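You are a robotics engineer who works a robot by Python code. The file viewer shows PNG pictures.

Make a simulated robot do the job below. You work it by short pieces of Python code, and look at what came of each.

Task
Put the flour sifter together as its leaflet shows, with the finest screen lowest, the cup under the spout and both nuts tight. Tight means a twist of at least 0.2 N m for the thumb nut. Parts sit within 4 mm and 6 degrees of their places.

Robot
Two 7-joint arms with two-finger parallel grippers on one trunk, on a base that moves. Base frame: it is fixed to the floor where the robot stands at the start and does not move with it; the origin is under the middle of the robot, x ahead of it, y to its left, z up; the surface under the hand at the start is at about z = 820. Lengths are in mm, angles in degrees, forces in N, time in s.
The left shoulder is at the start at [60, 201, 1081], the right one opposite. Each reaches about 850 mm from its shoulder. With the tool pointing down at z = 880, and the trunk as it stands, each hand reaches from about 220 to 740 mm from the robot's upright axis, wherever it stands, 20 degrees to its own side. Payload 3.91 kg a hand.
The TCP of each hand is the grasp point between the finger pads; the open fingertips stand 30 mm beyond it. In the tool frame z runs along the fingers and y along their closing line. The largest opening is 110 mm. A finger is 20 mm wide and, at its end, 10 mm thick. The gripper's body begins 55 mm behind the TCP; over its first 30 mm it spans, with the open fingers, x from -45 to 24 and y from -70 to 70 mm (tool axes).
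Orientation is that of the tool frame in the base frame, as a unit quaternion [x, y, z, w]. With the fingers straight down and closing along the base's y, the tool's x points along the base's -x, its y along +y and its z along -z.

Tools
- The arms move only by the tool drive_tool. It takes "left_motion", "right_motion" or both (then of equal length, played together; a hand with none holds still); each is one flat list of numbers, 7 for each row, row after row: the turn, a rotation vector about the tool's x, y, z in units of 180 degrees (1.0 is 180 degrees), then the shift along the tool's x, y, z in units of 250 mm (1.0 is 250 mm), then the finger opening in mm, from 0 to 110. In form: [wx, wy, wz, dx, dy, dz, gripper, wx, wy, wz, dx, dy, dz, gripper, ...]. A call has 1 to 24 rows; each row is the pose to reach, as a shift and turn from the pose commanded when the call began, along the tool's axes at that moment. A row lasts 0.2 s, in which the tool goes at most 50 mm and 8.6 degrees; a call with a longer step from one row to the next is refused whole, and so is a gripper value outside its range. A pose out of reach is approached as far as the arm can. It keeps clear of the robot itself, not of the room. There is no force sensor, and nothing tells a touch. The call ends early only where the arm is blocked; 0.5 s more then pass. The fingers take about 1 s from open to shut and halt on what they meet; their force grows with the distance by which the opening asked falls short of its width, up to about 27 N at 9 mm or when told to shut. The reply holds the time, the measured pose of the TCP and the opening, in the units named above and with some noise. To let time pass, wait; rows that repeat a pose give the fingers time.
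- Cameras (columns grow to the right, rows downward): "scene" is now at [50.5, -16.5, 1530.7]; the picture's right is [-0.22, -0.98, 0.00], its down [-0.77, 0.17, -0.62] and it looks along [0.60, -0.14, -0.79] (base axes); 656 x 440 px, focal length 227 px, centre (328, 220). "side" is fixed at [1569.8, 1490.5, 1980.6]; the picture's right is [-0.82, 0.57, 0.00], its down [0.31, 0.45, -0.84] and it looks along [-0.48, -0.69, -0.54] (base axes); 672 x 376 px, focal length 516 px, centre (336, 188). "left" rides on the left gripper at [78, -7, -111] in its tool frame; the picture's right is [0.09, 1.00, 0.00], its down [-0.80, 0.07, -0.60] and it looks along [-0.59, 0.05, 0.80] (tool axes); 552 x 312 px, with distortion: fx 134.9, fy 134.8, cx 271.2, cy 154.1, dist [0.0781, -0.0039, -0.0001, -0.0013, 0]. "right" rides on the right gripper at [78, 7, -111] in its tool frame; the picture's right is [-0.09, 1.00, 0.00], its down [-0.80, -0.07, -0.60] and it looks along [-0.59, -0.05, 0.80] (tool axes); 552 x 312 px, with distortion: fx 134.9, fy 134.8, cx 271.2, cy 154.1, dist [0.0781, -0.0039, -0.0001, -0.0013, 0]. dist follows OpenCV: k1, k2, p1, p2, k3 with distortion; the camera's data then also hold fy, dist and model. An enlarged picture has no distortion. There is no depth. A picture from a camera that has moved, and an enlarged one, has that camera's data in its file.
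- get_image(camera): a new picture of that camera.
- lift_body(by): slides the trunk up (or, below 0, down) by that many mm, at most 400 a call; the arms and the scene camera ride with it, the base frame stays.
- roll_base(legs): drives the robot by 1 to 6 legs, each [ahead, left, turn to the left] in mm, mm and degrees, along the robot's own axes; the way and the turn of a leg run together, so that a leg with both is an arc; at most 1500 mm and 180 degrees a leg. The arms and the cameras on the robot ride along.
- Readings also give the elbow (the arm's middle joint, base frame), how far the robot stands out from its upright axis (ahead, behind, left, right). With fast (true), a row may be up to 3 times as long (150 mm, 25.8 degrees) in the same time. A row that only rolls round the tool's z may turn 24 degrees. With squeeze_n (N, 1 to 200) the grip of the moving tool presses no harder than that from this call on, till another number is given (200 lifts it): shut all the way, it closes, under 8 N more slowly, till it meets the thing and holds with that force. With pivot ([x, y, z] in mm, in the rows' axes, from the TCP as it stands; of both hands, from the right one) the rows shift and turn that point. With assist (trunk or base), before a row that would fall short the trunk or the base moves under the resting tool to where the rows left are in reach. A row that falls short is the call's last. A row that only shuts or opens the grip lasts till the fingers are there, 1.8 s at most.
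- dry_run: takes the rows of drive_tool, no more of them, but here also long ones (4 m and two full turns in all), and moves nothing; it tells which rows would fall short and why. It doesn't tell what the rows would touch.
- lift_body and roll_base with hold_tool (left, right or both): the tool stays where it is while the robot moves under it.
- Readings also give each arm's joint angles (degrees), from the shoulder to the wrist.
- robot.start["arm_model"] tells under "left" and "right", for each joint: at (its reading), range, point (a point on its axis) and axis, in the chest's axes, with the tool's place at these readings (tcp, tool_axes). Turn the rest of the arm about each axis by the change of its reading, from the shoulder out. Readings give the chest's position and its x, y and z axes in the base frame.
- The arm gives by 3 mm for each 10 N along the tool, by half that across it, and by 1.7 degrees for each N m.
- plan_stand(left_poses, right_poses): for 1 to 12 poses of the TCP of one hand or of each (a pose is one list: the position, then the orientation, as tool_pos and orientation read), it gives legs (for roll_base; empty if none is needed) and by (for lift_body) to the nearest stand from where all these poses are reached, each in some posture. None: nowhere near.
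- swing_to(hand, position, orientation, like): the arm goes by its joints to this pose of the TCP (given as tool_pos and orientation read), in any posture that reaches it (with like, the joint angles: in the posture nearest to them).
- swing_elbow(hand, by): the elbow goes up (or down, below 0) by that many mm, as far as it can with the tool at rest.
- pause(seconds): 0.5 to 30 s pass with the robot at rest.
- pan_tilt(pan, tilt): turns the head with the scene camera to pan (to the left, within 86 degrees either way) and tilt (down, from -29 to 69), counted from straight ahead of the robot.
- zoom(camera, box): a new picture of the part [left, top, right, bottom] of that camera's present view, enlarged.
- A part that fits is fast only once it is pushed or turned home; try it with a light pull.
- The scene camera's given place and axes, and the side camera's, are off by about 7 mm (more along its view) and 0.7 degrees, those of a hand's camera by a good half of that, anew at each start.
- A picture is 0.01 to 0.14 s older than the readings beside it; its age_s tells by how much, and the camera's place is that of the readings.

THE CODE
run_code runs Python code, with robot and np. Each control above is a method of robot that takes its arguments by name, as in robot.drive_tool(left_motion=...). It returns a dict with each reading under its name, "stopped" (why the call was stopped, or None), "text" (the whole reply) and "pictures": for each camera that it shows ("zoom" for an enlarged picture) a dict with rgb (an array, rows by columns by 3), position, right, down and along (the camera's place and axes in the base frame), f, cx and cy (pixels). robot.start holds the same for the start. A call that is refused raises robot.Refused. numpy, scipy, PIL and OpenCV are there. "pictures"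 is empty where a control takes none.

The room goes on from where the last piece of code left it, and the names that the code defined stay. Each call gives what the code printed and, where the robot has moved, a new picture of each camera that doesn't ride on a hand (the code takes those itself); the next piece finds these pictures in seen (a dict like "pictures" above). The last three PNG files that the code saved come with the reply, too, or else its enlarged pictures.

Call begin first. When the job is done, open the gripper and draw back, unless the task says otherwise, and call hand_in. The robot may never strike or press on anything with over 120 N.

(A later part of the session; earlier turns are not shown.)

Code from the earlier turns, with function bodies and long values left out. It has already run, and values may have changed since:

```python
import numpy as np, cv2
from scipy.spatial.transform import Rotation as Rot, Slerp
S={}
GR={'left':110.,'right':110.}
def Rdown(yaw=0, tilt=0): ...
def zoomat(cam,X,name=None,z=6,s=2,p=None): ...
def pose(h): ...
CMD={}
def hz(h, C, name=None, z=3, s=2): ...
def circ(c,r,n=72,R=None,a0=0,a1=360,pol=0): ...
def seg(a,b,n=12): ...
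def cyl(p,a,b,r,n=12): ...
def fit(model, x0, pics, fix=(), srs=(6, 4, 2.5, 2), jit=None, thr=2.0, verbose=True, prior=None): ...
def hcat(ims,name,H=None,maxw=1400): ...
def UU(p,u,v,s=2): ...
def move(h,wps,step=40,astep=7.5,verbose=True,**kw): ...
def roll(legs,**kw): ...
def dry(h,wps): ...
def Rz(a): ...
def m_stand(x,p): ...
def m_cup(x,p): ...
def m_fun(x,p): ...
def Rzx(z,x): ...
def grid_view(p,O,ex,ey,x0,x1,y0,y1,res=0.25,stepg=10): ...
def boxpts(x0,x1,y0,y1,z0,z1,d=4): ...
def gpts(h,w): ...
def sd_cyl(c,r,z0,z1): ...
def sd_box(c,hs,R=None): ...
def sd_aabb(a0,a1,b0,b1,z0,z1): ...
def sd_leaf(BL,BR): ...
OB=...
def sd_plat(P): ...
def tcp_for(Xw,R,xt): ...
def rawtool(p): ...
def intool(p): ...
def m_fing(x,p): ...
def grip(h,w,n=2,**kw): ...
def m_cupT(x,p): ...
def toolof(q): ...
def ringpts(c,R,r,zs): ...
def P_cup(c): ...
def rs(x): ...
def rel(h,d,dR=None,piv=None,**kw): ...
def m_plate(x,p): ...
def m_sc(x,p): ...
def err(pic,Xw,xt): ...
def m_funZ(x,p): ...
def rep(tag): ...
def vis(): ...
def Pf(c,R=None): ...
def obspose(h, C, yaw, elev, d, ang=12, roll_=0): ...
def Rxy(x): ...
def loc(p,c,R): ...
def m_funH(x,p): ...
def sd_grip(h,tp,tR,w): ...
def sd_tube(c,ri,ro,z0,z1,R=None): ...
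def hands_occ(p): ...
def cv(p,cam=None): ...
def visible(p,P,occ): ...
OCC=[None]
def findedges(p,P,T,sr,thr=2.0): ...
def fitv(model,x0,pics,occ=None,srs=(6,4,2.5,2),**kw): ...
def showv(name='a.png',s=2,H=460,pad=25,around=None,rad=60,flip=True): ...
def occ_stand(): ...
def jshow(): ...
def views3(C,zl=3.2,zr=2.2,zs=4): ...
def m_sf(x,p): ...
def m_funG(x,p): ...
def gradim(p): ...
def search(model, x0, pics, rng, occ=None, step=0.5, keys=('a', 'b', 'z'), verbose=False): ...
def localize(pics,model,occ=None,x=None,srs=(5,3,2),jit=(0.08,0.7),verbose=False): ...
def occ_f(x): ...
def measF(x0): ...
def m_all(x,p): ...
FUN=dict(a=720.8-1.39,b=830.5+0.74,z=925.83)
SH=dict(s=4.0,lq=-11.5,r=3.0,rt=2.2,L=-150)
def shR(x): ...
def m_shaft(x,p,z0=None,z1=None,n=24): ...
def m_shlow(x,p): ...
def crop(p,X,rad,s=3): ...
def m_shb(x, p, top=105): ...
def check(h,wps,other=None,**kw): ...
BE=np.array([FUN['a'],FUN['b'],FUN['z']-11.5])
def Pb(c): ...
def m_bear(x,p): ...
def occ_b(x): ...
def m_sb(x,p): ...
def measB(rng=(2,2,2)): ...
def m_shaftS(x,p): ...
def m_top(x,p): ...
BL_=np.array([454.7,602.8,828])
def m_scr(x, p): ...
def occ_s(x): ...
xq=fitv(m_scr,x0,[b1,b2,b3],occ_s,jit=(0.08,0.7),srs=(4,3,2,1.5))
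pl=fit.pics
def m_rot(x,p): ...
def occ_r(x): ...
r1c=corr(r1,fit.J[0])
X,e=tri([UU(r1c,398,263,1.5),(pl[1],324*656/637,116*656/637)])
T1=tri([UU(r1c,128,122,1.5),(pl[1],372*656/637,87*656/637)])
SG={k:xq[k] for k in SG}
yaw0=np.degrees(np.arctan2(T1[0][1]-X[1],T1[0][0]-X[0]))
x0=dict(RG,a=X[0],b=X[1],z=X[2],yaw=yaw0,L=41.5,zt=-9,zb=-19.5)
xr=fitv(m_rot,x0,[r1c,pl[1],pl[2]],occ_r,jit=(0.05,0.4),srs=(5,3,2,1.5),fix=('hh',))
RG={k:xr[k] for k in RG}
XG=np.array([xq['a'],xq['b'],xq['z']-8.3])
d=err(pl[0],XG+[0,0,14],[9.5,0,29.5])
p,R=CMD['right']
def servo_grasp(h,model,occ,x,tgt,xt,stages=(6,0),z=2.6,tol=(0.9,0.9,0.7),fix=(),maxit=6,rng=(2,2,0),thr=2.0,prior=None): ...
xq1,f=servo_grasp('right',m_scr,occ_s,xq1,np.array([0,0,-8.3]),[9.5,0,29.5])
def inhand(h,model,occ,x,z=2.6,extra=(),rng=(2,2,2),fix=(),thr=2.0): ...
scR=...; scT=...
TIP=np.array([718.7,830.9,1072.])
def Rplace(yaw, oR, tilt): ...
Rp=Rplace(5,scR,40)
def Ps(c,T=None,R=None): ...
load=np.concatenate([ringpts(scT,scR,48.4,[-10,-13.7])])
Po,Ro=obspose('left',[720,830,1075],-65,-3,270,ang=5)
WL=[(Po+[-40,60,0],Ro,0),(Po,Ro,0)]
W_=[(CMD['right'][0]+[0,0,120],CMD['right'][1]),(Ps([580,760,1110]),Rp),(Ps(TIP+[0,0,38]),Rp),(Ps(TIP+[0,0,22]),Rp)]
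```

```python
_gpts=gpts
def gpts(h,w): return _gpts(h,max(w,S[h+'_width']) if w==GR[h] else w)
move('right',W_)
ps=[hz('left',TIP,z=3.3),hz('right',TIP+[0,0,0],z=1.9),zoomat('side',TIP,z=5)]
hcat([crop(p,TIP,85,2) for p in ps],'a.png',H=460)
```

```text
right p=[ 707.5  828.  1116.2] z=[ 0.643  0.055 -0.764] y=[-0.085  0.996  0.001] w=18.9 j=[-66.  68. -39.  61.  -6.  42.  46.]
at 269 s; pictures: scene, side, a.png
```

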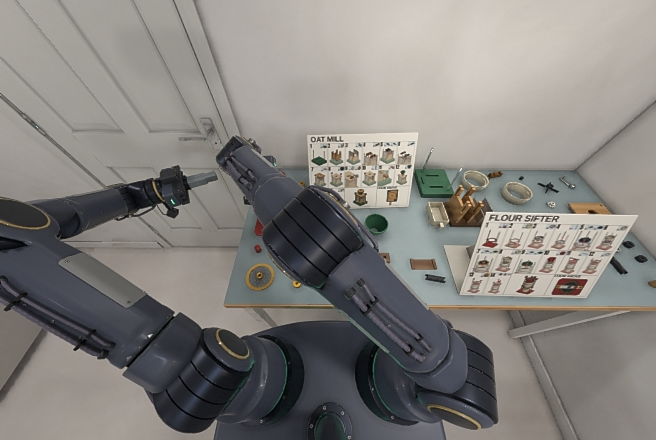

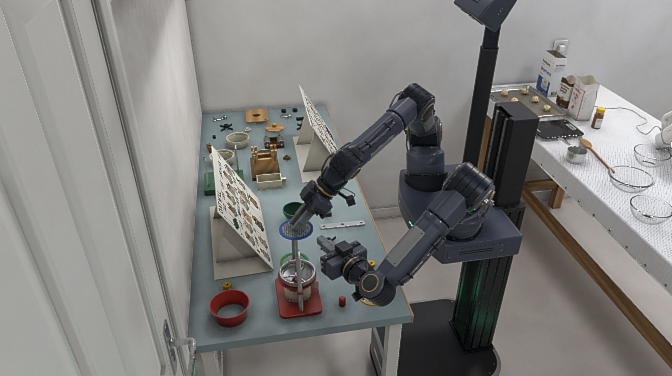

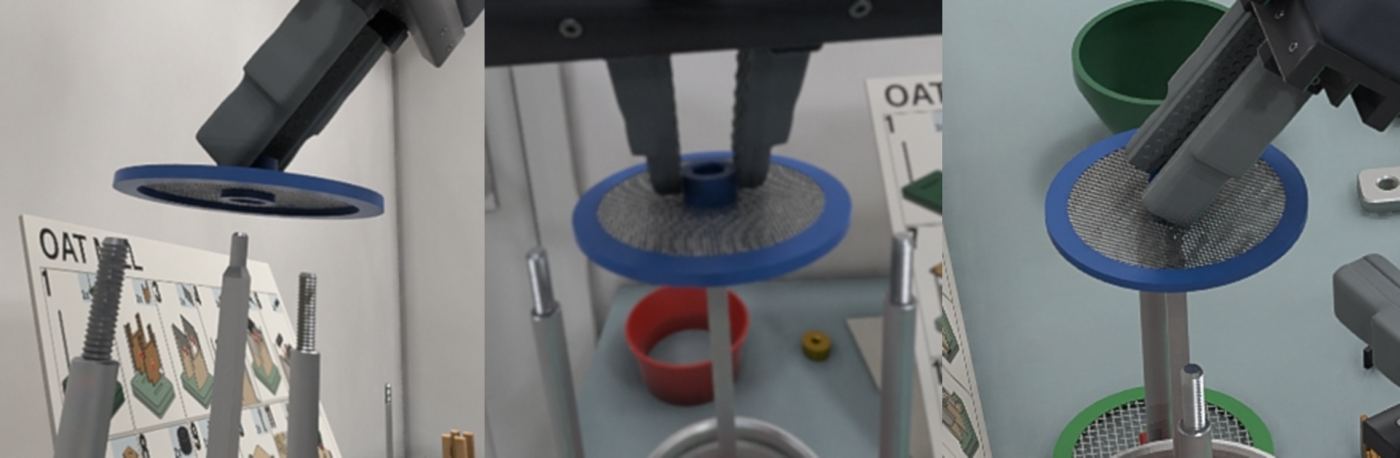

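```python
SHF=dict(s_a=TIP[0],s_b=TIP[1],s_z=TIP[2],s_yaw=0.)
def shx(x):
    g=dict(SHF); g.update({k:v for k,v in x.items() if k.startswith('s_')})
    return dict(a=g['s_a'],b=g['s_b'],z=g['s_z'],yaw=g['s_yaw'],ry=np.degrees((g['s_a']-BE[0])/160),rx=-np.degrees((g['s_b']-BE[1])/160))
ZLO=[-140]
def m_ps(x,p): return m_top(x,p)+m_shaft(shx(x),p,z0=ZLO[0])
STACK=[sd_tube([FUN['a'],FUN['b'],FUN['z']],49,53,-16,0)]
def occ_ps(x):
    s=shx(x); c=np.array([s['a'],s['b'],s['z']]); R=shR(s)
    return occ_stand()+STACK+[sd_box(c+R.apply([0,0,-85]),[3.57,3.57,73],R),sd_tube(c,0,3,-12,0,R)]
def kin(pic,oT,oR):
    tp,tR=toolof(pic); c=tp+tR.apply(oT); R=tR*oR
    n=R.apply([0,0,1]); v=np.cross([0,0,1],n); yaw=np.degrees((Rot.from_rotvec(v).inv()*R).as_rotvec()[2])
    return dict(a=c[0],b=c[1],z=c[2],rx=np.degrees(v[0]),ry=np.degrees(v[1]),yaw=yaw)
def measure(ps,model,occ,oT,oR,own=1,fix=('rx','ry','yaw'),sfree=('s_a','s_b'),rng=(2,2,2),thr=1.2,static=None,socc=None,verbose=False,prior=None):
    static=static or m_ps; socc=socc or occ_ps
    x0=kin(ps[own],oT,oR); o=lambda x:socc(x)+occ(x)
    pl=localize(ps,static,o,x0,srs=(6,3,2))
    x0=kin(pl[own],oT,oR); x1=search(model,x0,pl,rng,o,step=0.4)
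    x1.update({k:SHF[k] for k in sfree}); pr={k:(SHF[k],3.0) for k in sfree}; pr.update({k:(x0[k],3.0) for k in('a','b','z','rx','ry','yaw') if k not in fix}); pr.update(prior or {})
    x=fitv(lambda x,p:static(x,p)+model(x,p),x1,pl,o,fix=fix,jit=(0.05,0.4),srs=(3,2,1.5),thr=thr,verbose=verbose,prior=pr)
    x['kin']=np.array([x0['a'],x0['b'],x0['z']]); return x
def xyz(x): return np.array([x['a'],x['b'],x['z']])
def tipv(): return [hz('left',TIP,z=3.3),hz('right',TIP,z=1.9),zoomat('side',TIP,z=5)]
def rep(x):
    s=shx(x); e=xyz(x)-xyz(s); print('part-tip',np.round(e,2),'kin-fit',np.round(x['kin']-xyz(x),2),'tip',np.round(xyz(s),2),'rot',np.round([x['rx'],x['ry'],x['yaw']],2)); return e
x=measure(ps,m_scr,occ_s,scT,scR,fix=('yaw',),verbose=True); e=rep(x); showv('b.png',s=2,H=420,around=TIP,rad=80)
for i in range(5):
    if np.abs(e[:2]).max()<0.8: break
    rel('right',[-e[0]*.9,-e[1]*.9,18-e[2]],verbose=False); x=measure(tipv(),m_scr,occ_s,scT,scR,fix=('yaw',)); e=rep(x)
```

```text
{'a': 717.12, 'b': 831.02, 'z': 1095.67, 'rx': -0.0, 'ry': 0.07, 'yaw': np.float64(-84.73), 's_a': 719.17, 's_b': 829.97} | inl ['116/246', '207/346', '147/346'] med [0.28 0.27 0.19]
part-tip [-2.05  1.05 23.67] kin-fit [ 0.54  0.   -0.06] tip [ 719.17  829.97 1072.  ] rot [-0.000e+00  7.000e-02 -8.473e+01]
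part-tip [ 1.03 -0.22 17.24] kin-fit [ 0.5   0.04 -0.03] tip [ 718.98  830.35 1072.  ] rot [-5.000e-02  9.000e-02 -8.476e+01]
part-tip [ 1.29 -0.82 17.35] kin-fit [0.55 0.03 0.01] tip [ 718.7   830.98 1072.  ] rot [-6.000e-02  7.000e-02 -8.477e+01]
part-tip [-0.91  1.38 18.68] kin-fit [ 0.63  0.09 -0.12] tip [ 719.15  830.08 1072.  ] rot [-4.000e-02  1.000e-01 -8.478e+01]
part-tip [ 0.25  0.35 18.3 ] kin-fit [ 0.5   0.01 -0.05] tip [ 719.11  830.12 1072.  ] rot [-7.000e-02  1.000e-01 -8.479e+01]
at 271 s; pictures: scene, side, b.png
```

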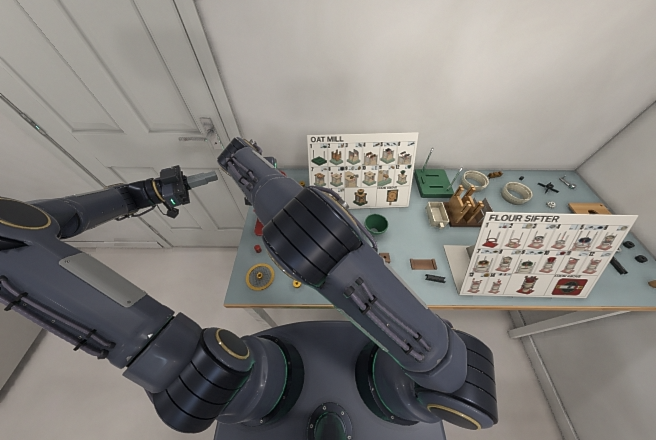

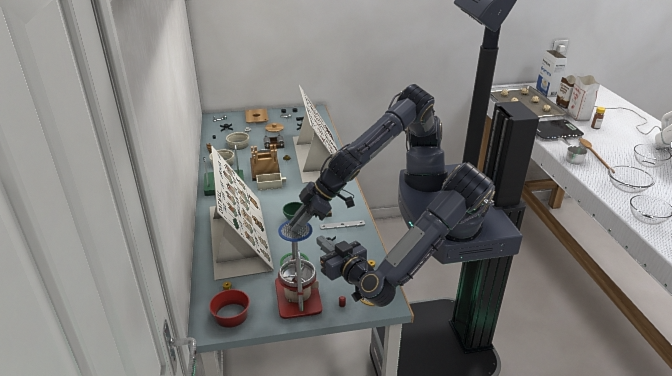

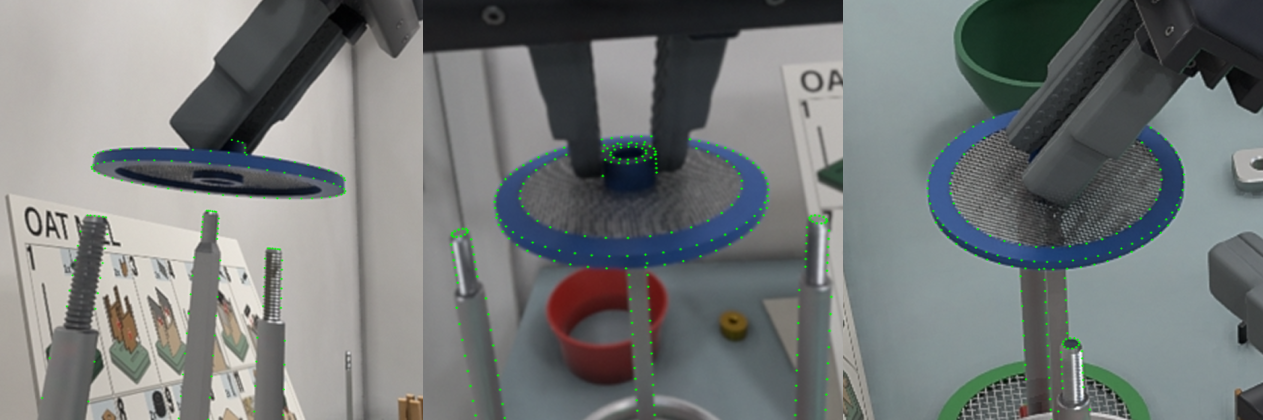

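```python
def axis_at(z): 
    t=(z-BE[2])/(TIP[2]-BE[2]); return np.r_[BE[:2]+(np.array([SHF['s_a'],SHF['s_b']])-BE[:2])*t,z]
def midv(z): 
    c=axis_at(z); return [hz('left',c,z=2.6),hz('right',c,z=1.9),zoomat('side',c,z=4)]
SHF.update(s_a=719.0,s_b=830.4)
rel('right',[-0.2,-0.3,-24],verbose=False); x=measure(tipv(),m_scr,occ_s,scT,scR,fix=('yaw',)); e=rep(x)
showv('a.png',s=2,H=330,around=TIP,rad=70)
```

```text
part-tip [-0.2  -0.96 -5.14] kin-fit [ 0.56 -0.    1.83] tip [ 718.38  830.38 1072.  ] rot [  0.14   0.15 -84.7 ]
at 272 s; pictures: scene, side, a.png
```

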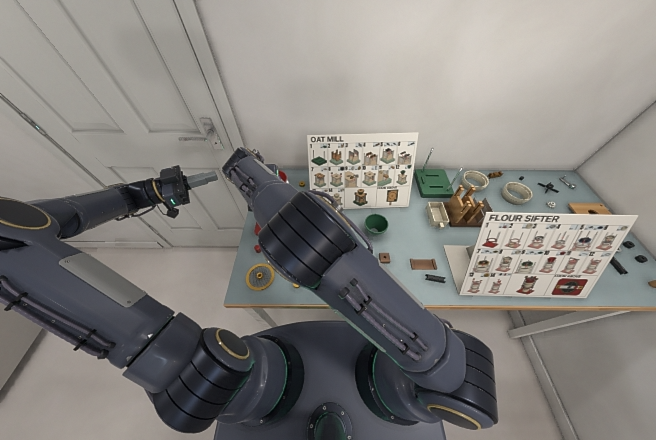

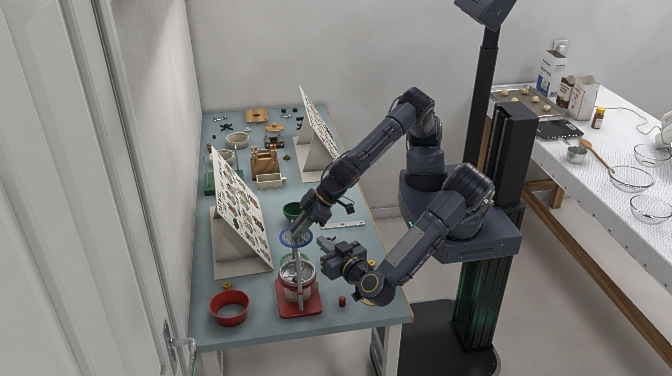

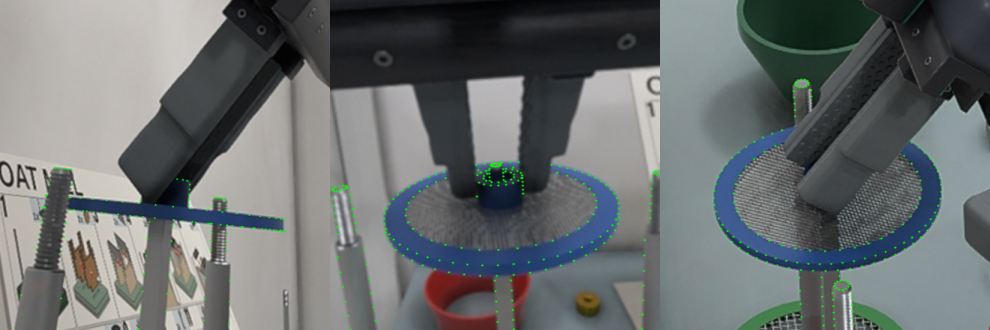

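```python
def descend(x,zs,model,occ,oT,oR,h='right',views=midv,fix=('yaw',),maxtilt=2.5,gain=0.8):
    for z in zs:
        e=xyz(x)-axis_at(x['z'])
        r=rel(h,[-e[0]*gain,-e[1]*gain,z-x['z']],verbose=False,step=45)
        if r['stopped']: break
        x=measure(views(z),model,occ,oT,oR,fix=fix,own=1 if h=='right' else 0); e=xyz(x)-axis_at(x['z'])
        print('z',round(x['z'],1),'off',np.round(e[:2],2),'kin-fit',np.round(x['kin']-xyz(x),1),'tip',np.round(xyz(shx(x))[:2],1),'rot',np.round([x['rx'],x['ry'],x['yaw']],1),'dev',np.round(pose(h)[0]-CMD[h][0],1))
        if abs(x['z']-z)>3.5 or np.hypot(x['rx'],x['ry'])>maxtilt or np.linalg.norm(x['kin']-xyz(x))>3.5: print('halt'); break
    return x
x=descend(x,[1040,1010,980,958,944],m_scr,occ_s,scT,scR)
showv('a.png',s=2,H=400,around=axis_at(x['z']),rad=80)
```

```text
z 1038.2 off [-0.63 -1.11] kin-fit [0.5 0.  0.2] tip [718.7 830.6] rot [  0.1   0.2 -84.8] dev [ 0.7 -0.8  0.4]
z 1012.3 off [1.28 0.22] kin-fit [ 0.4 -0.1  0.7] tip [720.1 831.2] rot [  0.1   0.1 -84.7] dev [2.2 0.5 2.8]
z 977.5 off [2.47 0.5 ] kin-fit [ 0.5  0.1 -0.4] tip [718.5 832.8] rot [  0.    0.2 -84.8] dev [ 5.9  0.3 -0.1]
z 957.8 off [-1.8   1.21] kin-fit [0.4 0.  0.9] tip [718.5 833.1] rot [ -0.    0.1 -84.8] dev [ 2.1  0.5 -1. ]
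z 944.9 off [-0.43 -0.52] kin-fit [0.6 0.  0.1] tip [718.4 830.9] rot [  0.1   0.1 -84.8] dev [ 2.8 -0.3  0.2]
at 275 s; pictures: scene, side, a.png
```

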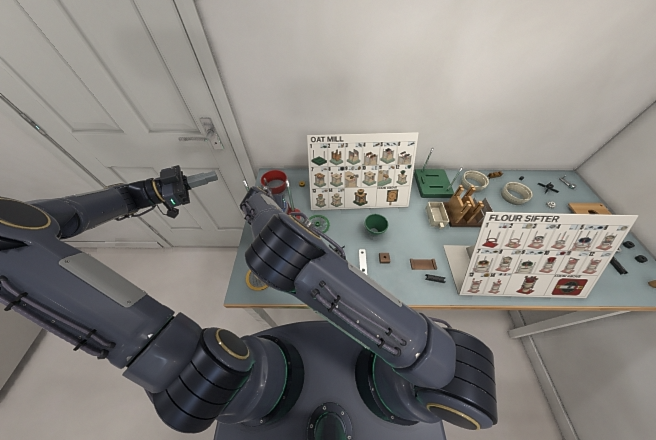

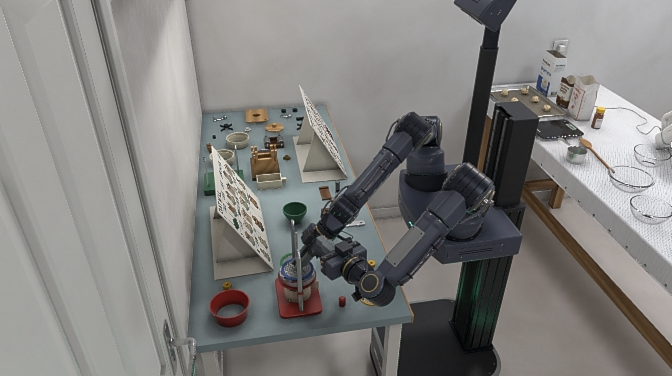

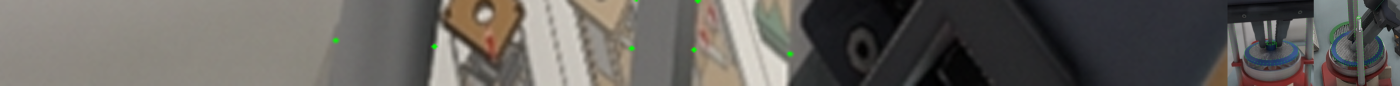

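```python
Po,Ro=obspose('left',[720,830,1000],-65,0,280,ang=10); print(Po)
check('left',[(Po,Ro,0)],lim=30); move('left',[(Po,Ro,0)])
def m_rim(p,c,r=53.07,rt=50.8):
    f,el=loc(p,np.array(c),Rot.identity())
    return [circ(c,r,48),circ(np.array(c)-[0,0,15],r,20,a0=f-70,a1=f+70)]+cyl(p,np.array(c)-[0,0,2],np.array(c)-[0,0,13],r,4)
RIMS=[xyz(FUN)]
def m_ps(x,p): return m_top(x,p)+m_shaft(shx(x),p,z0=ZLO[0])+m_rim(p,RIMS[-1])
x=measure(midv(940),m_scr,occ_s,scT,scR,fix=('yaw',),verbose=True); showv('b.png',s=2,H=400,around=axis_at(x['z']),rad=70)
x=descend(x,[936,929.5],m_scr,occ_s,scT,scR)
showv('a.png',s=2,H=400,around=axis_at(x['z']),rad=70)
```

```text
[ 659.93316794  975.37714813 1057.54005701]
clear
left p=[ 661.6  975.6 1061.5] z=[ 0.412 -0.895 -0.169] y=[0.908 0.418 0.002] w=0.1 j=[  47.   45.   10.   78.   54.   81. -131.]
{'a': 719.07, 'b': 830.76, 'z': 944.7, 'rx': 0.1, 'ry': -0.05, 'yaw': np.float64(-84.88), 's_a': 719.44, 's_b': 830.48} | inl ['184/404', '196/404', '253/422'] med [0.24 0.29 0.22]
z 936.3 off [-0.39 -0.12] kin-fit [ 0.9  0.  -0.2] tip [719.4 830.6] rot [ -0.    0.2 -84.9] dev [ 2.9 -0.3  0.2]
z 929.1 off [-0.16  0.43] kin-fit [ 0.6 -0.1  0.1] tip [719.4 831.2] rot [ -0.   -0.2 -84.7] dev [2.7 1.6 0.7]
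at 278 s; pictures: scene, side, b.png, a.png
```

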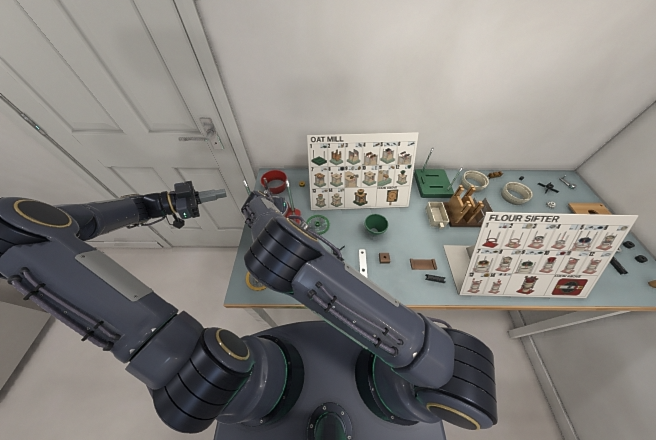

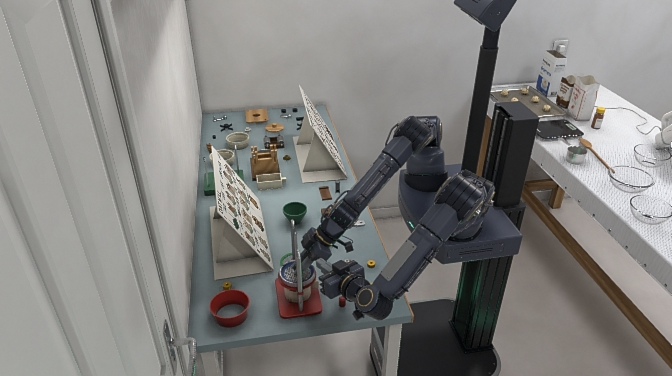

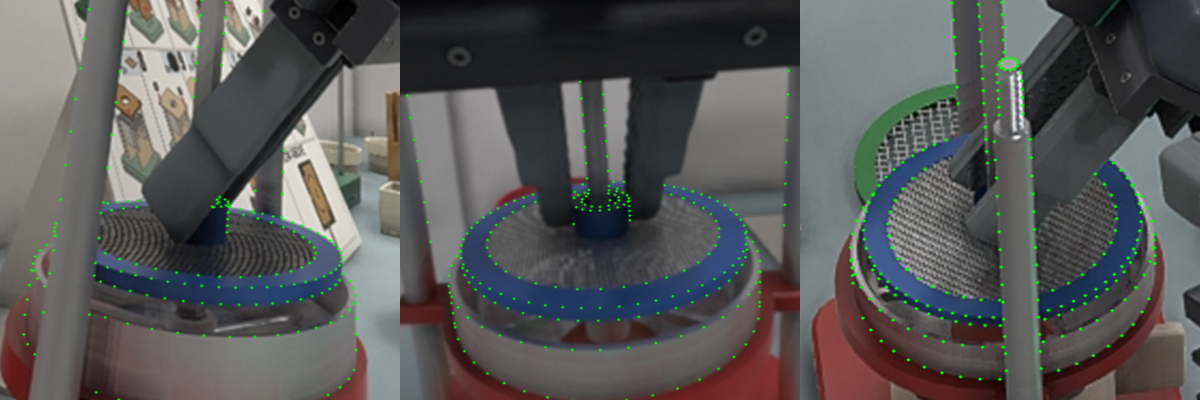

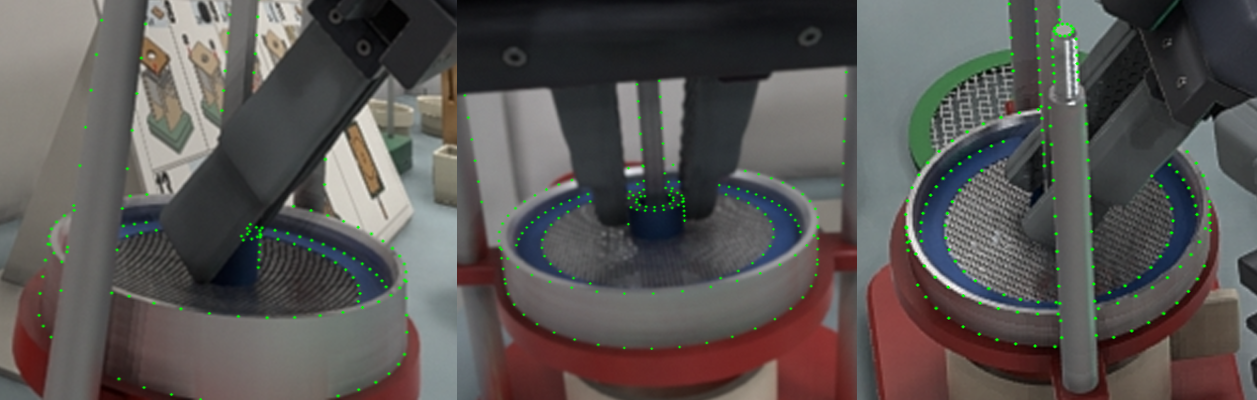

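```python
grip('right',34,2)
def retreat(h,d1=25,d2=110,up=0):
    p,R=CMD[h]; z=R.apply([0,0,1]); W=[(p-z*d1+[0,0,3],R),(p-z*d2+[0,0,up+3],R)]; return W
W_=retreat('right'); check('right',W_,ign=('funnel','sring')); move('right',W_,step=25)
def stackviews(z): 
    c=[720,830,z]; return [hz('left',c,z=2.6),hz('right',c,z=2.6),zoomat('side',c,z=4)]
def settled(model,occ,x0,ps,fix=('yaw',),static=None,rng=(2,2,3)):
    static=static or m_ps; o=lambda x:occ_ps(x)+occ(x)
    pl=localize(ps,static,o,x0,srs=(6,3,2)); x1=search(model,x0,pl,rng,o,step=0.4)
    x1.update(s_a=SHF['s_a'],s_b=SHF['s_b']); pr={k:(x1[k],3.0) for k in x1 if k not in fix}
    return fitv(lambda x,p:static(x,p)+model(x,p),x1,pl,o,fix=fix,jit=(0.05,0.4),srs=(3,2,1.5),thr=1.2,prior=pr)
xS1=settled(m_scr,occ_s,dict(a=719.3,b=831.2,z=928.5,rx=0,ry=0,yaw=0),stackviews(950))
showv('a.png',s=2,H=330,around=axis_at(930),rad=65)
```

```text
right width 34.0 dev [2.7 1.8 0.7]
{('finger', 'shaft'): (10.5, [701.0, 828.0, 957.0])}
right p=[ 637.3  823.2 1038.6] z=[ 0.643  0.055 -0.764] y=[-0.085  0.996  0.001] w=34.0 j=[-76.  70. -42.  80.  -6.  28.  55.]
{'a': 719.26, 'b': 831.6, 'z': 928.83, 'rx': -0.06, 'ry': 0.03, 'yaw': 0, 's_a': 719.37, 's_b': 831.17} | inl ['225/404', '237/404', '273/422'] med [0.26 0.23 0.21]
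at 280 s; pictures: scene, side, a.png
```

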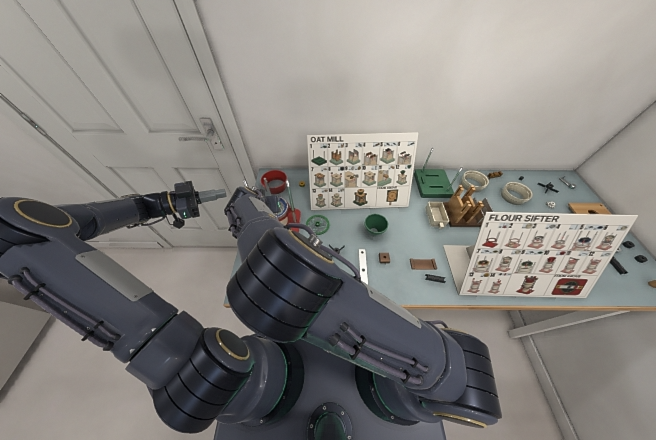

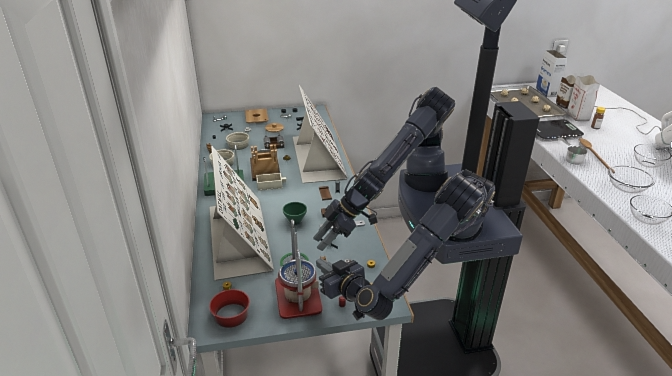

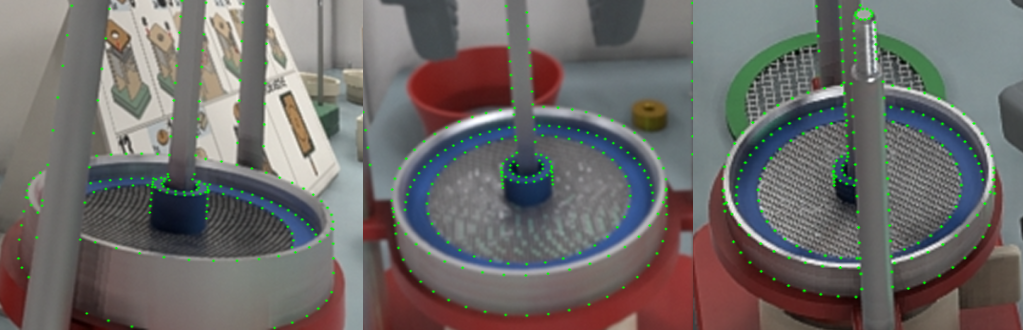

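```python
SHF.update(s_a=xS1['s_a'],s_b=xS1['s_b']); TIP=np.array([SHF['s_a'],SHF['s_b'],1072.])
OB['rotor1']=sd_cyl((582.6,595.9),43,820,830)
Ra=Rdown(xr['yaw']+90,40)
Pa=tcp_for(xyz(xr)+[0,0,-8.5+16],Ra,[9.5,0,29.5])
W_=[([560,720,1040],Rdown(15,40),44),(Pa+[-10,-10,60],Ra,44),(Pa,Ra,44)]
check('right',W_+[(Pa-[0,0,16],Ra,44)],lim=20); print(dry('right',W_))
move('right',W_)
xr1=dict(a=xr['a'],b=xr['b'],z=xr['z'],yaw=xr['yaw'])
xr1,f=servo_grasp('right',m_rot,occ_r,xr1,np.array([0,0,-8.4]),[9.5,0,29.5],z=3,rng=(3,3,0))
showv('a.png',s=2,H=330)
```

```text
{('finger', 'rotor1'): (1.0, [574.0, 588.0, 860.0]), ('finger', 'table'): (11.0, [574.0, 588.0, 860.0])}
every row is in reach
right p=[573.9 586.7 877.3] z=[ 0.486  0.423 -0.765] y=[-0.654  0.756  0.002] w=44.1 j=[-43.  68. -39. 124. -36. -46.  24.]
6 [  0.75   1.41 -12.27] {'a': 584.7, 'b': 596.4, 'z': 840.1, 'yaw': -49.0}
0 [ 0.23 -0.47 -5.99] {'a': 584.1, 'b': 596.7, 'z': 840.4, 'yaw': -49.1}
0 [-0.98  0.02 -0.77] {'a': 582.8, 'b': 596.0, 'z': 839.5, 'yaw': -49.1}
0 [-0.79 -0.71 -0.03] {'a': 584.5, 'b': 597.1, 'z': 839.6, 'yaw': -49.1}
at 284 s; pictures: scene, side, a.png
```

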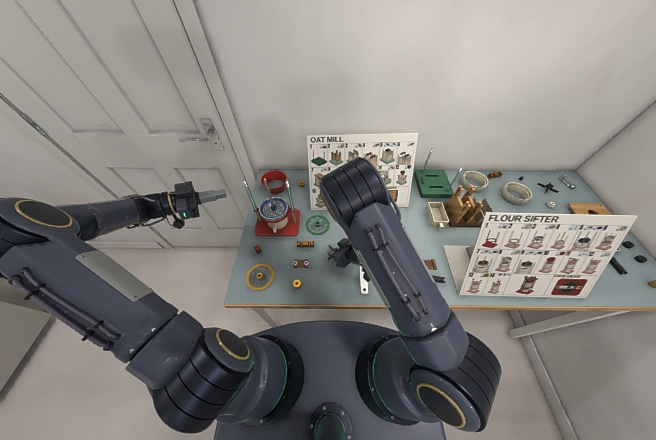

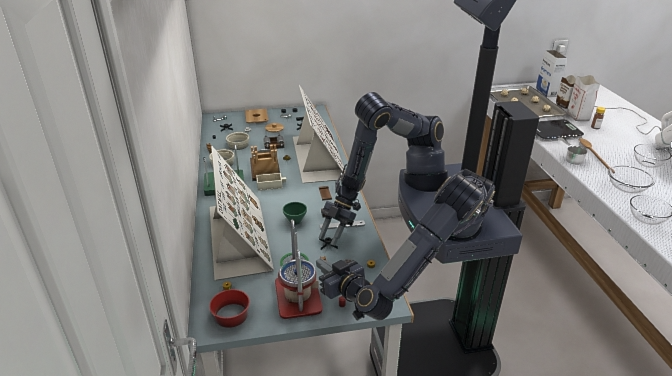

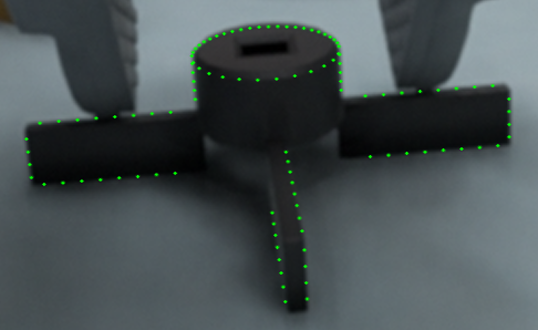

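```python
del OB['rotor1']
grip('right',0,3); rel('right',[0,0,30])
c=xyz(xr1)+[0,0,30]
xr2,roT,roR=inhand('right',m_rot,occ_r,dict(xr1,z=xr1['z']+30,rx=0,ry=0),z=3,extra=[zoomat('side',c,z=6)],rng=(3,3,3))
print(roT); showv('a.png',s=2,H=300)
roR=roR*Rz(90)
def Rlevel(oR,yaw):
    # tool orientation that puts the held thing level at this yaw
    return Rz(yaw)*oR.inv()
Rp=Rlevel(roR,0); print(Rp.as_matrix().round(3))
load=ringpts(roT,roR,41.5,[-10,-20])
W_=[(CMD['right'][0]+[0,0,120],CMD['right'][1]),(Ps([600,780,1115],roT),Rp),(Ps(TIP+[0,0,42],roT),Rp),(Ps(TIP+[0,0,28],roT),Rp)]
check('right',W_+[(Ps([719,831,941],roT),Rp)],extra=load,lim=15); print(dry('right',W_))
```

```text
right width 23.8 dev [0.9 0.7 2. ]
right p=[575.4 589.7 887.6] z=[ 0.487  0.421 -0.765] y=[-0.654  0.757 -0.   ] w=23.8 j=[-43.  66. -38. 124. -36. -44.  24.]
{'a': 581.79, 'b': 596.43, 'z': 868.35, 'yaw': -48.47, 'rx': 0.04, 'ry': -0.02} | inl ['71/126', '75/126'] med [0.22 0.07]
[ 5.19298876  0.27206777 21.18230583]
[[-0.767  0.011  0.641]
 [ 0.009  1.    -0.007]
 [-0.641  0.001 -0.767]]
{('finger', 'shaft'): (6.5, [709.0, 831.0, 983.0]), ('body', 'shaft'): (7.3, [709.0, 831.0, 995.0]), ('load', 'funnel'): (-5.0, [709.0, 831.0, 961.0]), ('finger', 'funnel'): (5.1, [709.0, 831.0, 961.0]), ('load', 'sring'): (10.0, [709.0, 831.0, 961.0])}
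every row is in reach
at 286 s; pictures: scene, side, a.png
```

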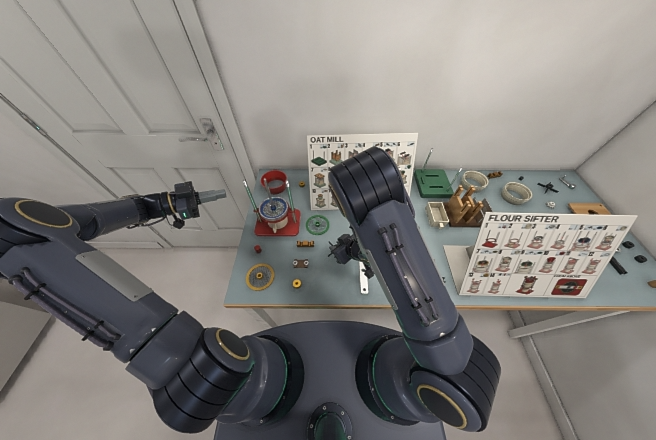

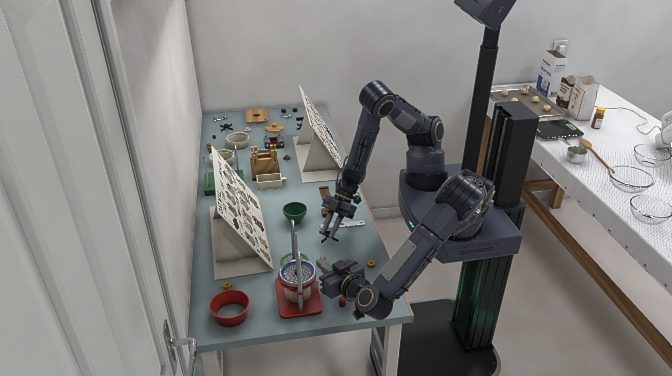

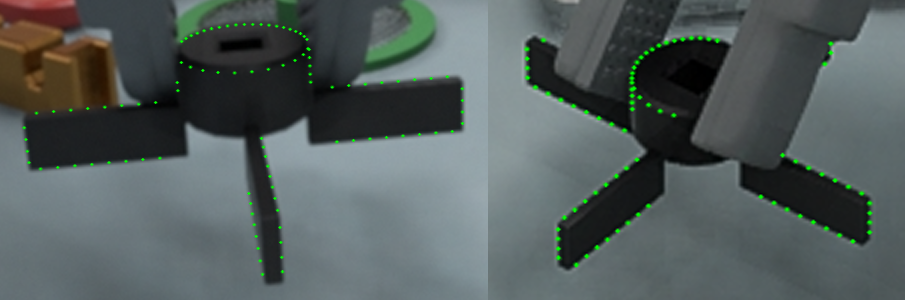

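```python
move('right',W_)
def tipv(): return [hz('left',TIP-[0,0,12],z=3.3),hz('right',TIP-[0,0,10],z=2.1),zoomat('side',TIP,z=5)]
x=measure(tipv(),m_rot,occ_r,roT,roR,fix=(),verbose=True); e=rep(x); showv('a.png',s=3,H=440,around=TIP,rad=50)
def shaftyaw(ps,x):
    def m(y,p):
        s=dict(shx(x),**y); L=m_shaft(s,p,z0=-75,z1=-16,n=30); R=shR(s); c=xyz(s); h=SH['s']
        cs=np.array([[h,h],[-h,h],[-h,-h],[h,-h]]); cam=R.inv().apply(p['position']-c)[:2]; k=cs[np.argmax(cs@cam)]
        if np.abs(cam).min()/np.abs(cam).max()>0.2: L.append(seg(c+R.apply([*(k*0.97),-16]),c+R.apply([*(k*0.97),-75]),30))
        return L
    s=shx(x); return fitv(m,dict(a=s['a'],b=s['b'],yaw=s['yaw']),ps,lambda y:occ_stand(),srs=(3,2,1.5),thr=0.5,jit=(0.05,0.4))
ps=[hz('left',TIP-[0,0,40],z=6),zoomat('side',TIP-[0,0,40],z=6)]
y=shaftyaw(ps,x); showv('b.png',s=4,H=300,around=TIP-[0,0,25],rad=25)
```

```text
right p=[ 710.4  832.1 1119.1] z=[ 0.645 -0.005 -0.764] y=[0.01  1.    0.003] w=23.8 j=[-62.  68. -31.  56. -19.  48.  58.]
{'a': 718.74, 'b': 833.17, 'z': 1099.68, 'rx': 0.09, 'ry': -0.3, 'yaw': 0.19, 's_a': 719.58, 's_b': 831.04} | inl ['145/334', '186/376', '147/376'] med [0.2  0.3  0.19]
part-tip [-0.84  2.13 27.68] kin-fit [ 0.4  -0.25 -0.33] tip [ 719.58  831.04 1072.  ] rot [ 0.09 -0.3   0.19]
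Traceback (most recent call last):
  File "code75", line 11, in shaftyaw
    s=shx(x); return fitv(m,dict(a=s['a'],b=s['b'],yaw=s['yaw']),ps,lambda y:occ_stand(),srs=(3,2,1.5),thr=0.5,jit=(0.05,0.4))
                     ~~~~^^^^^^^^^^^^^^^^^^^^^^^^^^^^^^^^^^^^^^^^^^^^^^^^^^^^^^^^^^^^^^^^^^^^^^^^^^^^^^^^^^^^^^^^^^^^^^^^^^^^^
  File "code47", line 42, in fitv
    try: x=fit(model,x0,pics,srs=srs,**kw)
           ~~~^^^^^^^^^^^^^^^^^^^^^^^^^^^^
  File "code23", line 65, in fit
    s=least_squares(res,v0,loss=loss,f_scale=fs,x_scale='jac',max_nfev=30)
  File "code23", line 50, in res
    out.append((((proj(q,cat(model(y,q))[0])-e)*n).sum(1))[ok])
                  ~~~~~~~~~~~~~~~~~~~~~~~~~~^~
ValueError: operands could not be broadcast together with shapes (60,2) (90,2)
at 289 s; pictures: scene, side, a.png
```

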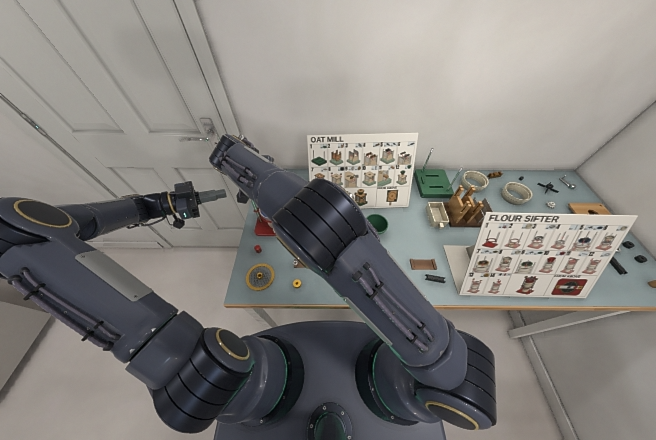

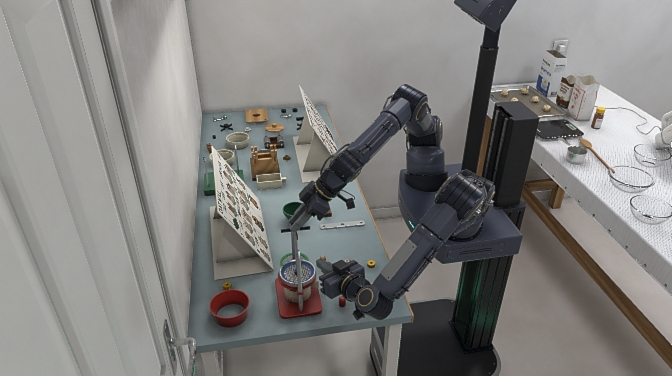

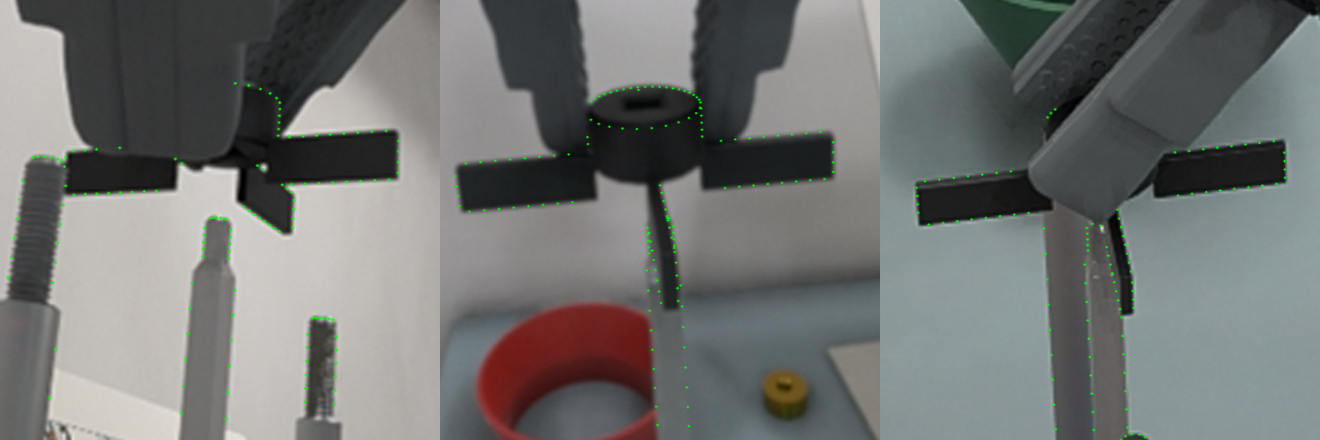

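```python
check('left',[(CMD['left'][0],CMD['left'][1],110)],lim=40); grip('left',110,1)
def shaftyaw(x,yaw0=None,zr=(-16,-75)):
    p=hz('left',TIP-[0,0,40],z=6); s=shx(x)
    if yaw0 is not None: s['yaw']=yaw0
    def m(y,p):
        s2=dict(s,**y); h=SH['s']; L=m_shaft(s2,p,z0=zr[1],z1=zr[0],n=30); R=shR(s2); c=xyz(s2)
        cs=np.array([[h,h],[-h,h],[-h,-h],[h,-h]]); cam=R.inv().apply(p['position']-c)[:2]; k=cs[np.argmax(cs@cam)]
        return L+[seg(c+R.apply([*(k*0.97),zr[0]]),c+R.apply([*(k*0.97),zr[1]]),30)]
    return fitv(m,dict(a=s['a'],yaw=s['yaw'],ry=s['ry']),[p],None,srs=(4,2,1.5),thr=0.4)
y=shaftyaw(x); showv('b.png',s=4,H=300,around=TIP-[0,0,25],rad=25)
for i in range(7):
    if np.abs(e[:2]).max()<0.45 and e[2]<17: break
    rel('right',[-e[0]*.9,-e[1]*.9,(22 if np.abs(e[:2]).max()>2.5 else 15)-e[2]],verbose=False); x=measure(tipv(),m_rot,occ_r,roT,roR,fix=()); e=rep(x)
showv('a.png',s=3,H=400,around=TIP,rad=50)
```

```text
clear
left width 110.1 dev [1.4 0.2 3.8]
{'a': 719.02, 'yaw': -0.09, 'ry': 0.11} | inl ['86/90'] med [0.13]
part-tip [-0.41  0.62 14.46] kin-fit [ 0.37 -0.15 -0.14] tip [ 719.61  831.15 1072.  ] rot [-0.16 -0.23  0.02]
part-tip [ 0.73 -0.06 15.64] kin-fit [ 0.46 -0.2  -0.25] tip [ 719.55  831.14 1072.  ] rot [-0.09 -0.2   0.08]
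part-tip [-0.39 -0.82 15.27] kin-fit [ 0.36 -0.19 -0.26] tip [ 719.61  831.16 1072.  ] rot [-0.16 -0.21  0.05]
part-tip [-0.24  0.38 15.43] kin-fit [ 0.33 -0.06  1.43] tip [ 719.66  831.11 1072.  ] rot [ 0.   -0.16  0.01]
at 293 s; pictures: scene, side, b.png, a.png
```

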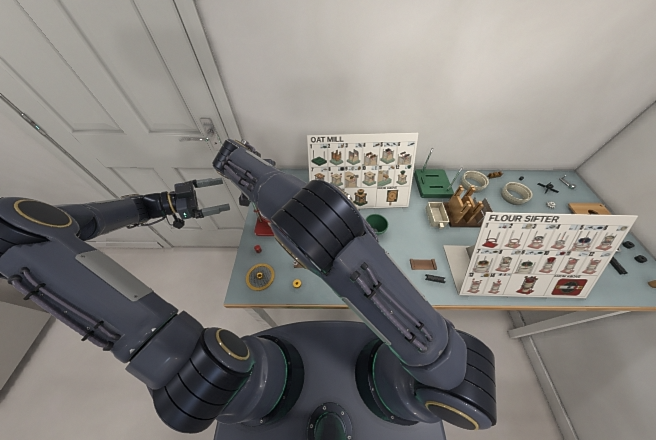

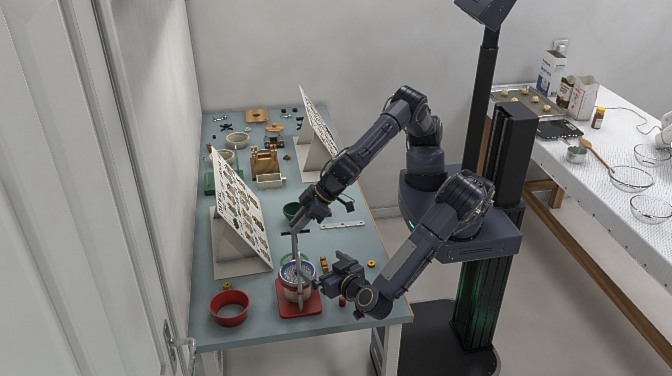

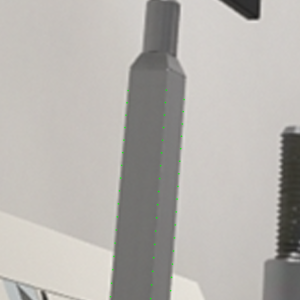

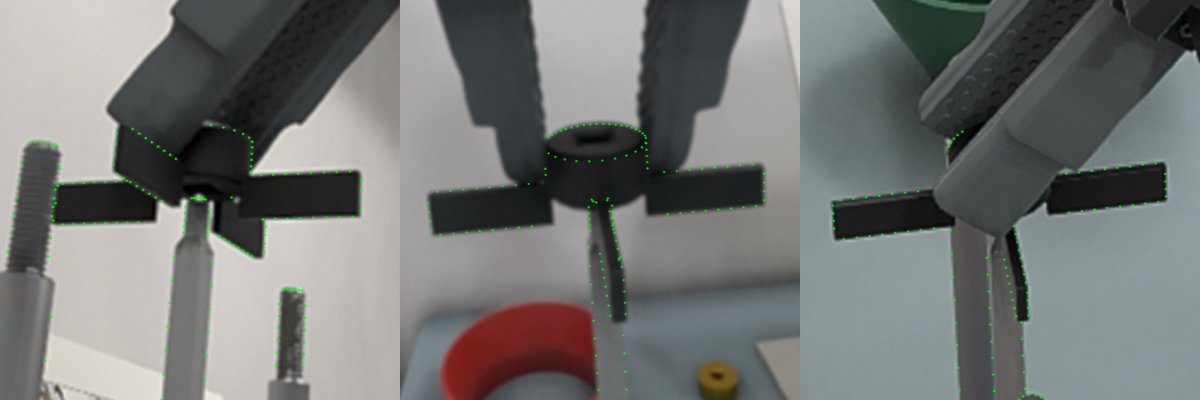

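```python
SHF.update(s_a=x['s_a'],s_b=x['s_b'])
x=descend(x,[1078,1068,1056],m_rot,occ_r,roT,roR,views=lambda z:tipv(),fix=())
showv('a.png',s=3,H=330,around=TIP-[0,0,15],rad=50)
```

```text
z 1079.0 off [0.46 0.66] kin-fit [ 0.4 -0.3 -0.3] tip [719.6 831.2] rot [-0.2 -0.2  0.1] dev [-0.   1.7  2.4]
Traceback (most recent call last):
  File "code68", line 22, in measure
    x=fitv(lambda x,p:static(x,p)+model(x,p),x1,pl,o,fix=fix,jit=(0.05,0.4),srs=(3,2,1.5),thr=thr,verbose=verbose,prior=pr)
  File "code47", line 42, in fitv
    try: x=fit(model,x0,pics,srs=srs,**kw)
           ~~~^^^^^^^^^^^^^^^^^^^^^^^^^^^^
  File "code23", line 65, in fit
    s=least_squares(res,v0,loss=loss,f_scale=fs,x_scale='jac',max_nfev=30)
  File "code23", line 50, in res
    out.append((((proj(q,cat(model(y,q))[0])-e)*n).sum(1))[ok])
                  ~~~~~~~~~~~~~~~~~~~~~~~~~~^~
ValueError: operands could not be broadcast together with shapes (364,2) (376,2)
at 295 s; pictures: scene, side, 692_zoom.png, 693_zoom.png, 695_zoom.png
```

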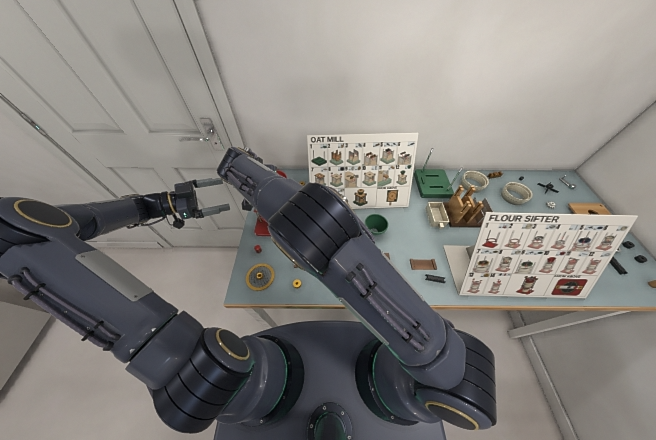

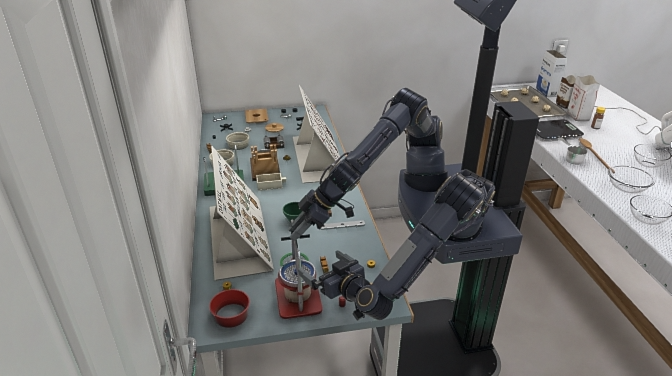

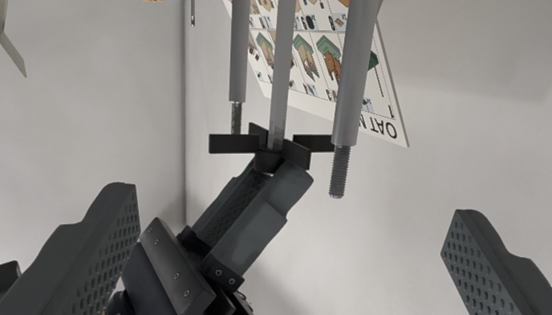

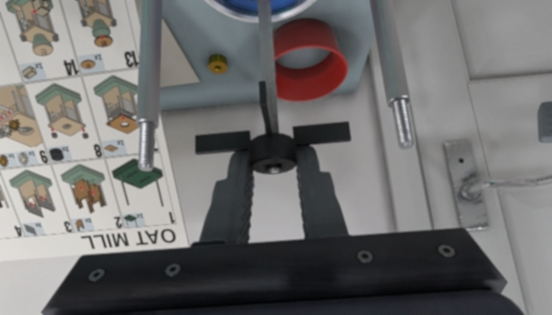

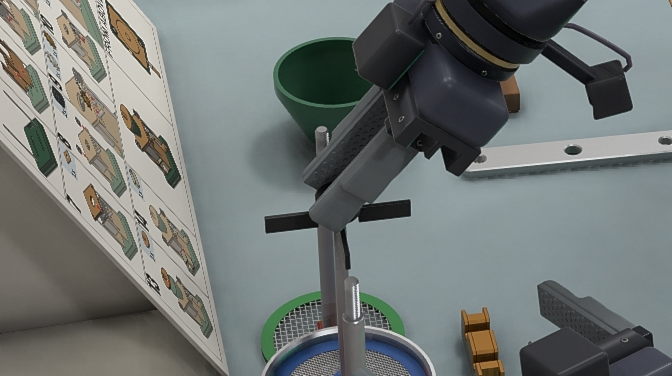

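```python
_loc=loc; LR={'list':None,'i':0}
def loc(p,c,R):
    f,el=_loc(p,c,R)
    if LR['list'] is not None:
        if LR['i']<len(LR['list']): el=LR['list'][LR['i']]
        else: LR['list'].append(el)
        LR['i']+=1
    return f,el
def fitv(model,x0,pics,occ=None,srs=(6,4,2.5,2),**kw):
    rec={}
    def m(x,p):
        LR['list']=rec.setdefault(id(p['rgb']),[]); LR['i']=0
        try: return model(x,p)
        finally: LR['list']=None
    OCC[0]=occ; findedges.x=x0
    try: x=fit(m,x0,pics,srs=srs,**kw)
    finally: OCC[0]=None
    fitv.last=(model,x,fit.pics,occ); return x
x=measure(tipv(),m_rot,occ_r,roT,roR,fix=()); e=rep(x)
x=descend(x,[1056,1035,1010,985,960,946],m_rot,occ_r,roT,roR,fix=())
showv('a.png',s=3,H=380,around=xyz(x),rad=65)
```

```text
part-tip [-0.03 -0.33 -3.81] kin-fit [ 0.32 -0.16 -0.33] tip [ 719.8   830.68 1072.  ] rot [-0.16 -0.15 -0.01]
z 1055.7 off [-0.65 -0.2 ] kin-fit [ 0.3 -0.1 -0.2] tip [719.6 831.1] rot [-0.3 -0.2  0. ] dev [0.  1.3 0.7]
z 1034.6 off [1.24 0.19] kin-fit [ 0.2 -0.  -0.2] tip [721.1 831.2] rot [-0.1 -0.2 -0. ] dev [2.9 1.8 1.1]
z 1009.5 off [0.63 0.48] kin-fit [ 0.3  0.  -0.4] tip [720.  831.2] rot [ 0.2 -0.1 -0.1] dev [2.1 2.6 0.6]
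z 985.2 off [-0.46  0.91] kin-fit [ 0.1 -0.1 -0.4] tip [719.6 831.8] rot [ 0.1 -0.2  0.1] dev [1.9 2.  0.9]
z 960.2 off [-0.95  0.1 ] kin-fit [ 0.  -0.1 -0.1] tip [718.5 831.4] rot [ 0.3 -0.1  0.1] dev [0.3 2.6 2.2]
z 946.0 off [-1.83 -0.78] kin-fit [ 0.  -0.1  0.1] tip [718.7 829.8] rot [ 0.1 -0.2  0.2] dev [-1.1  0.9  1.6]
at 299 s; pictures: scene, side, a.png
```

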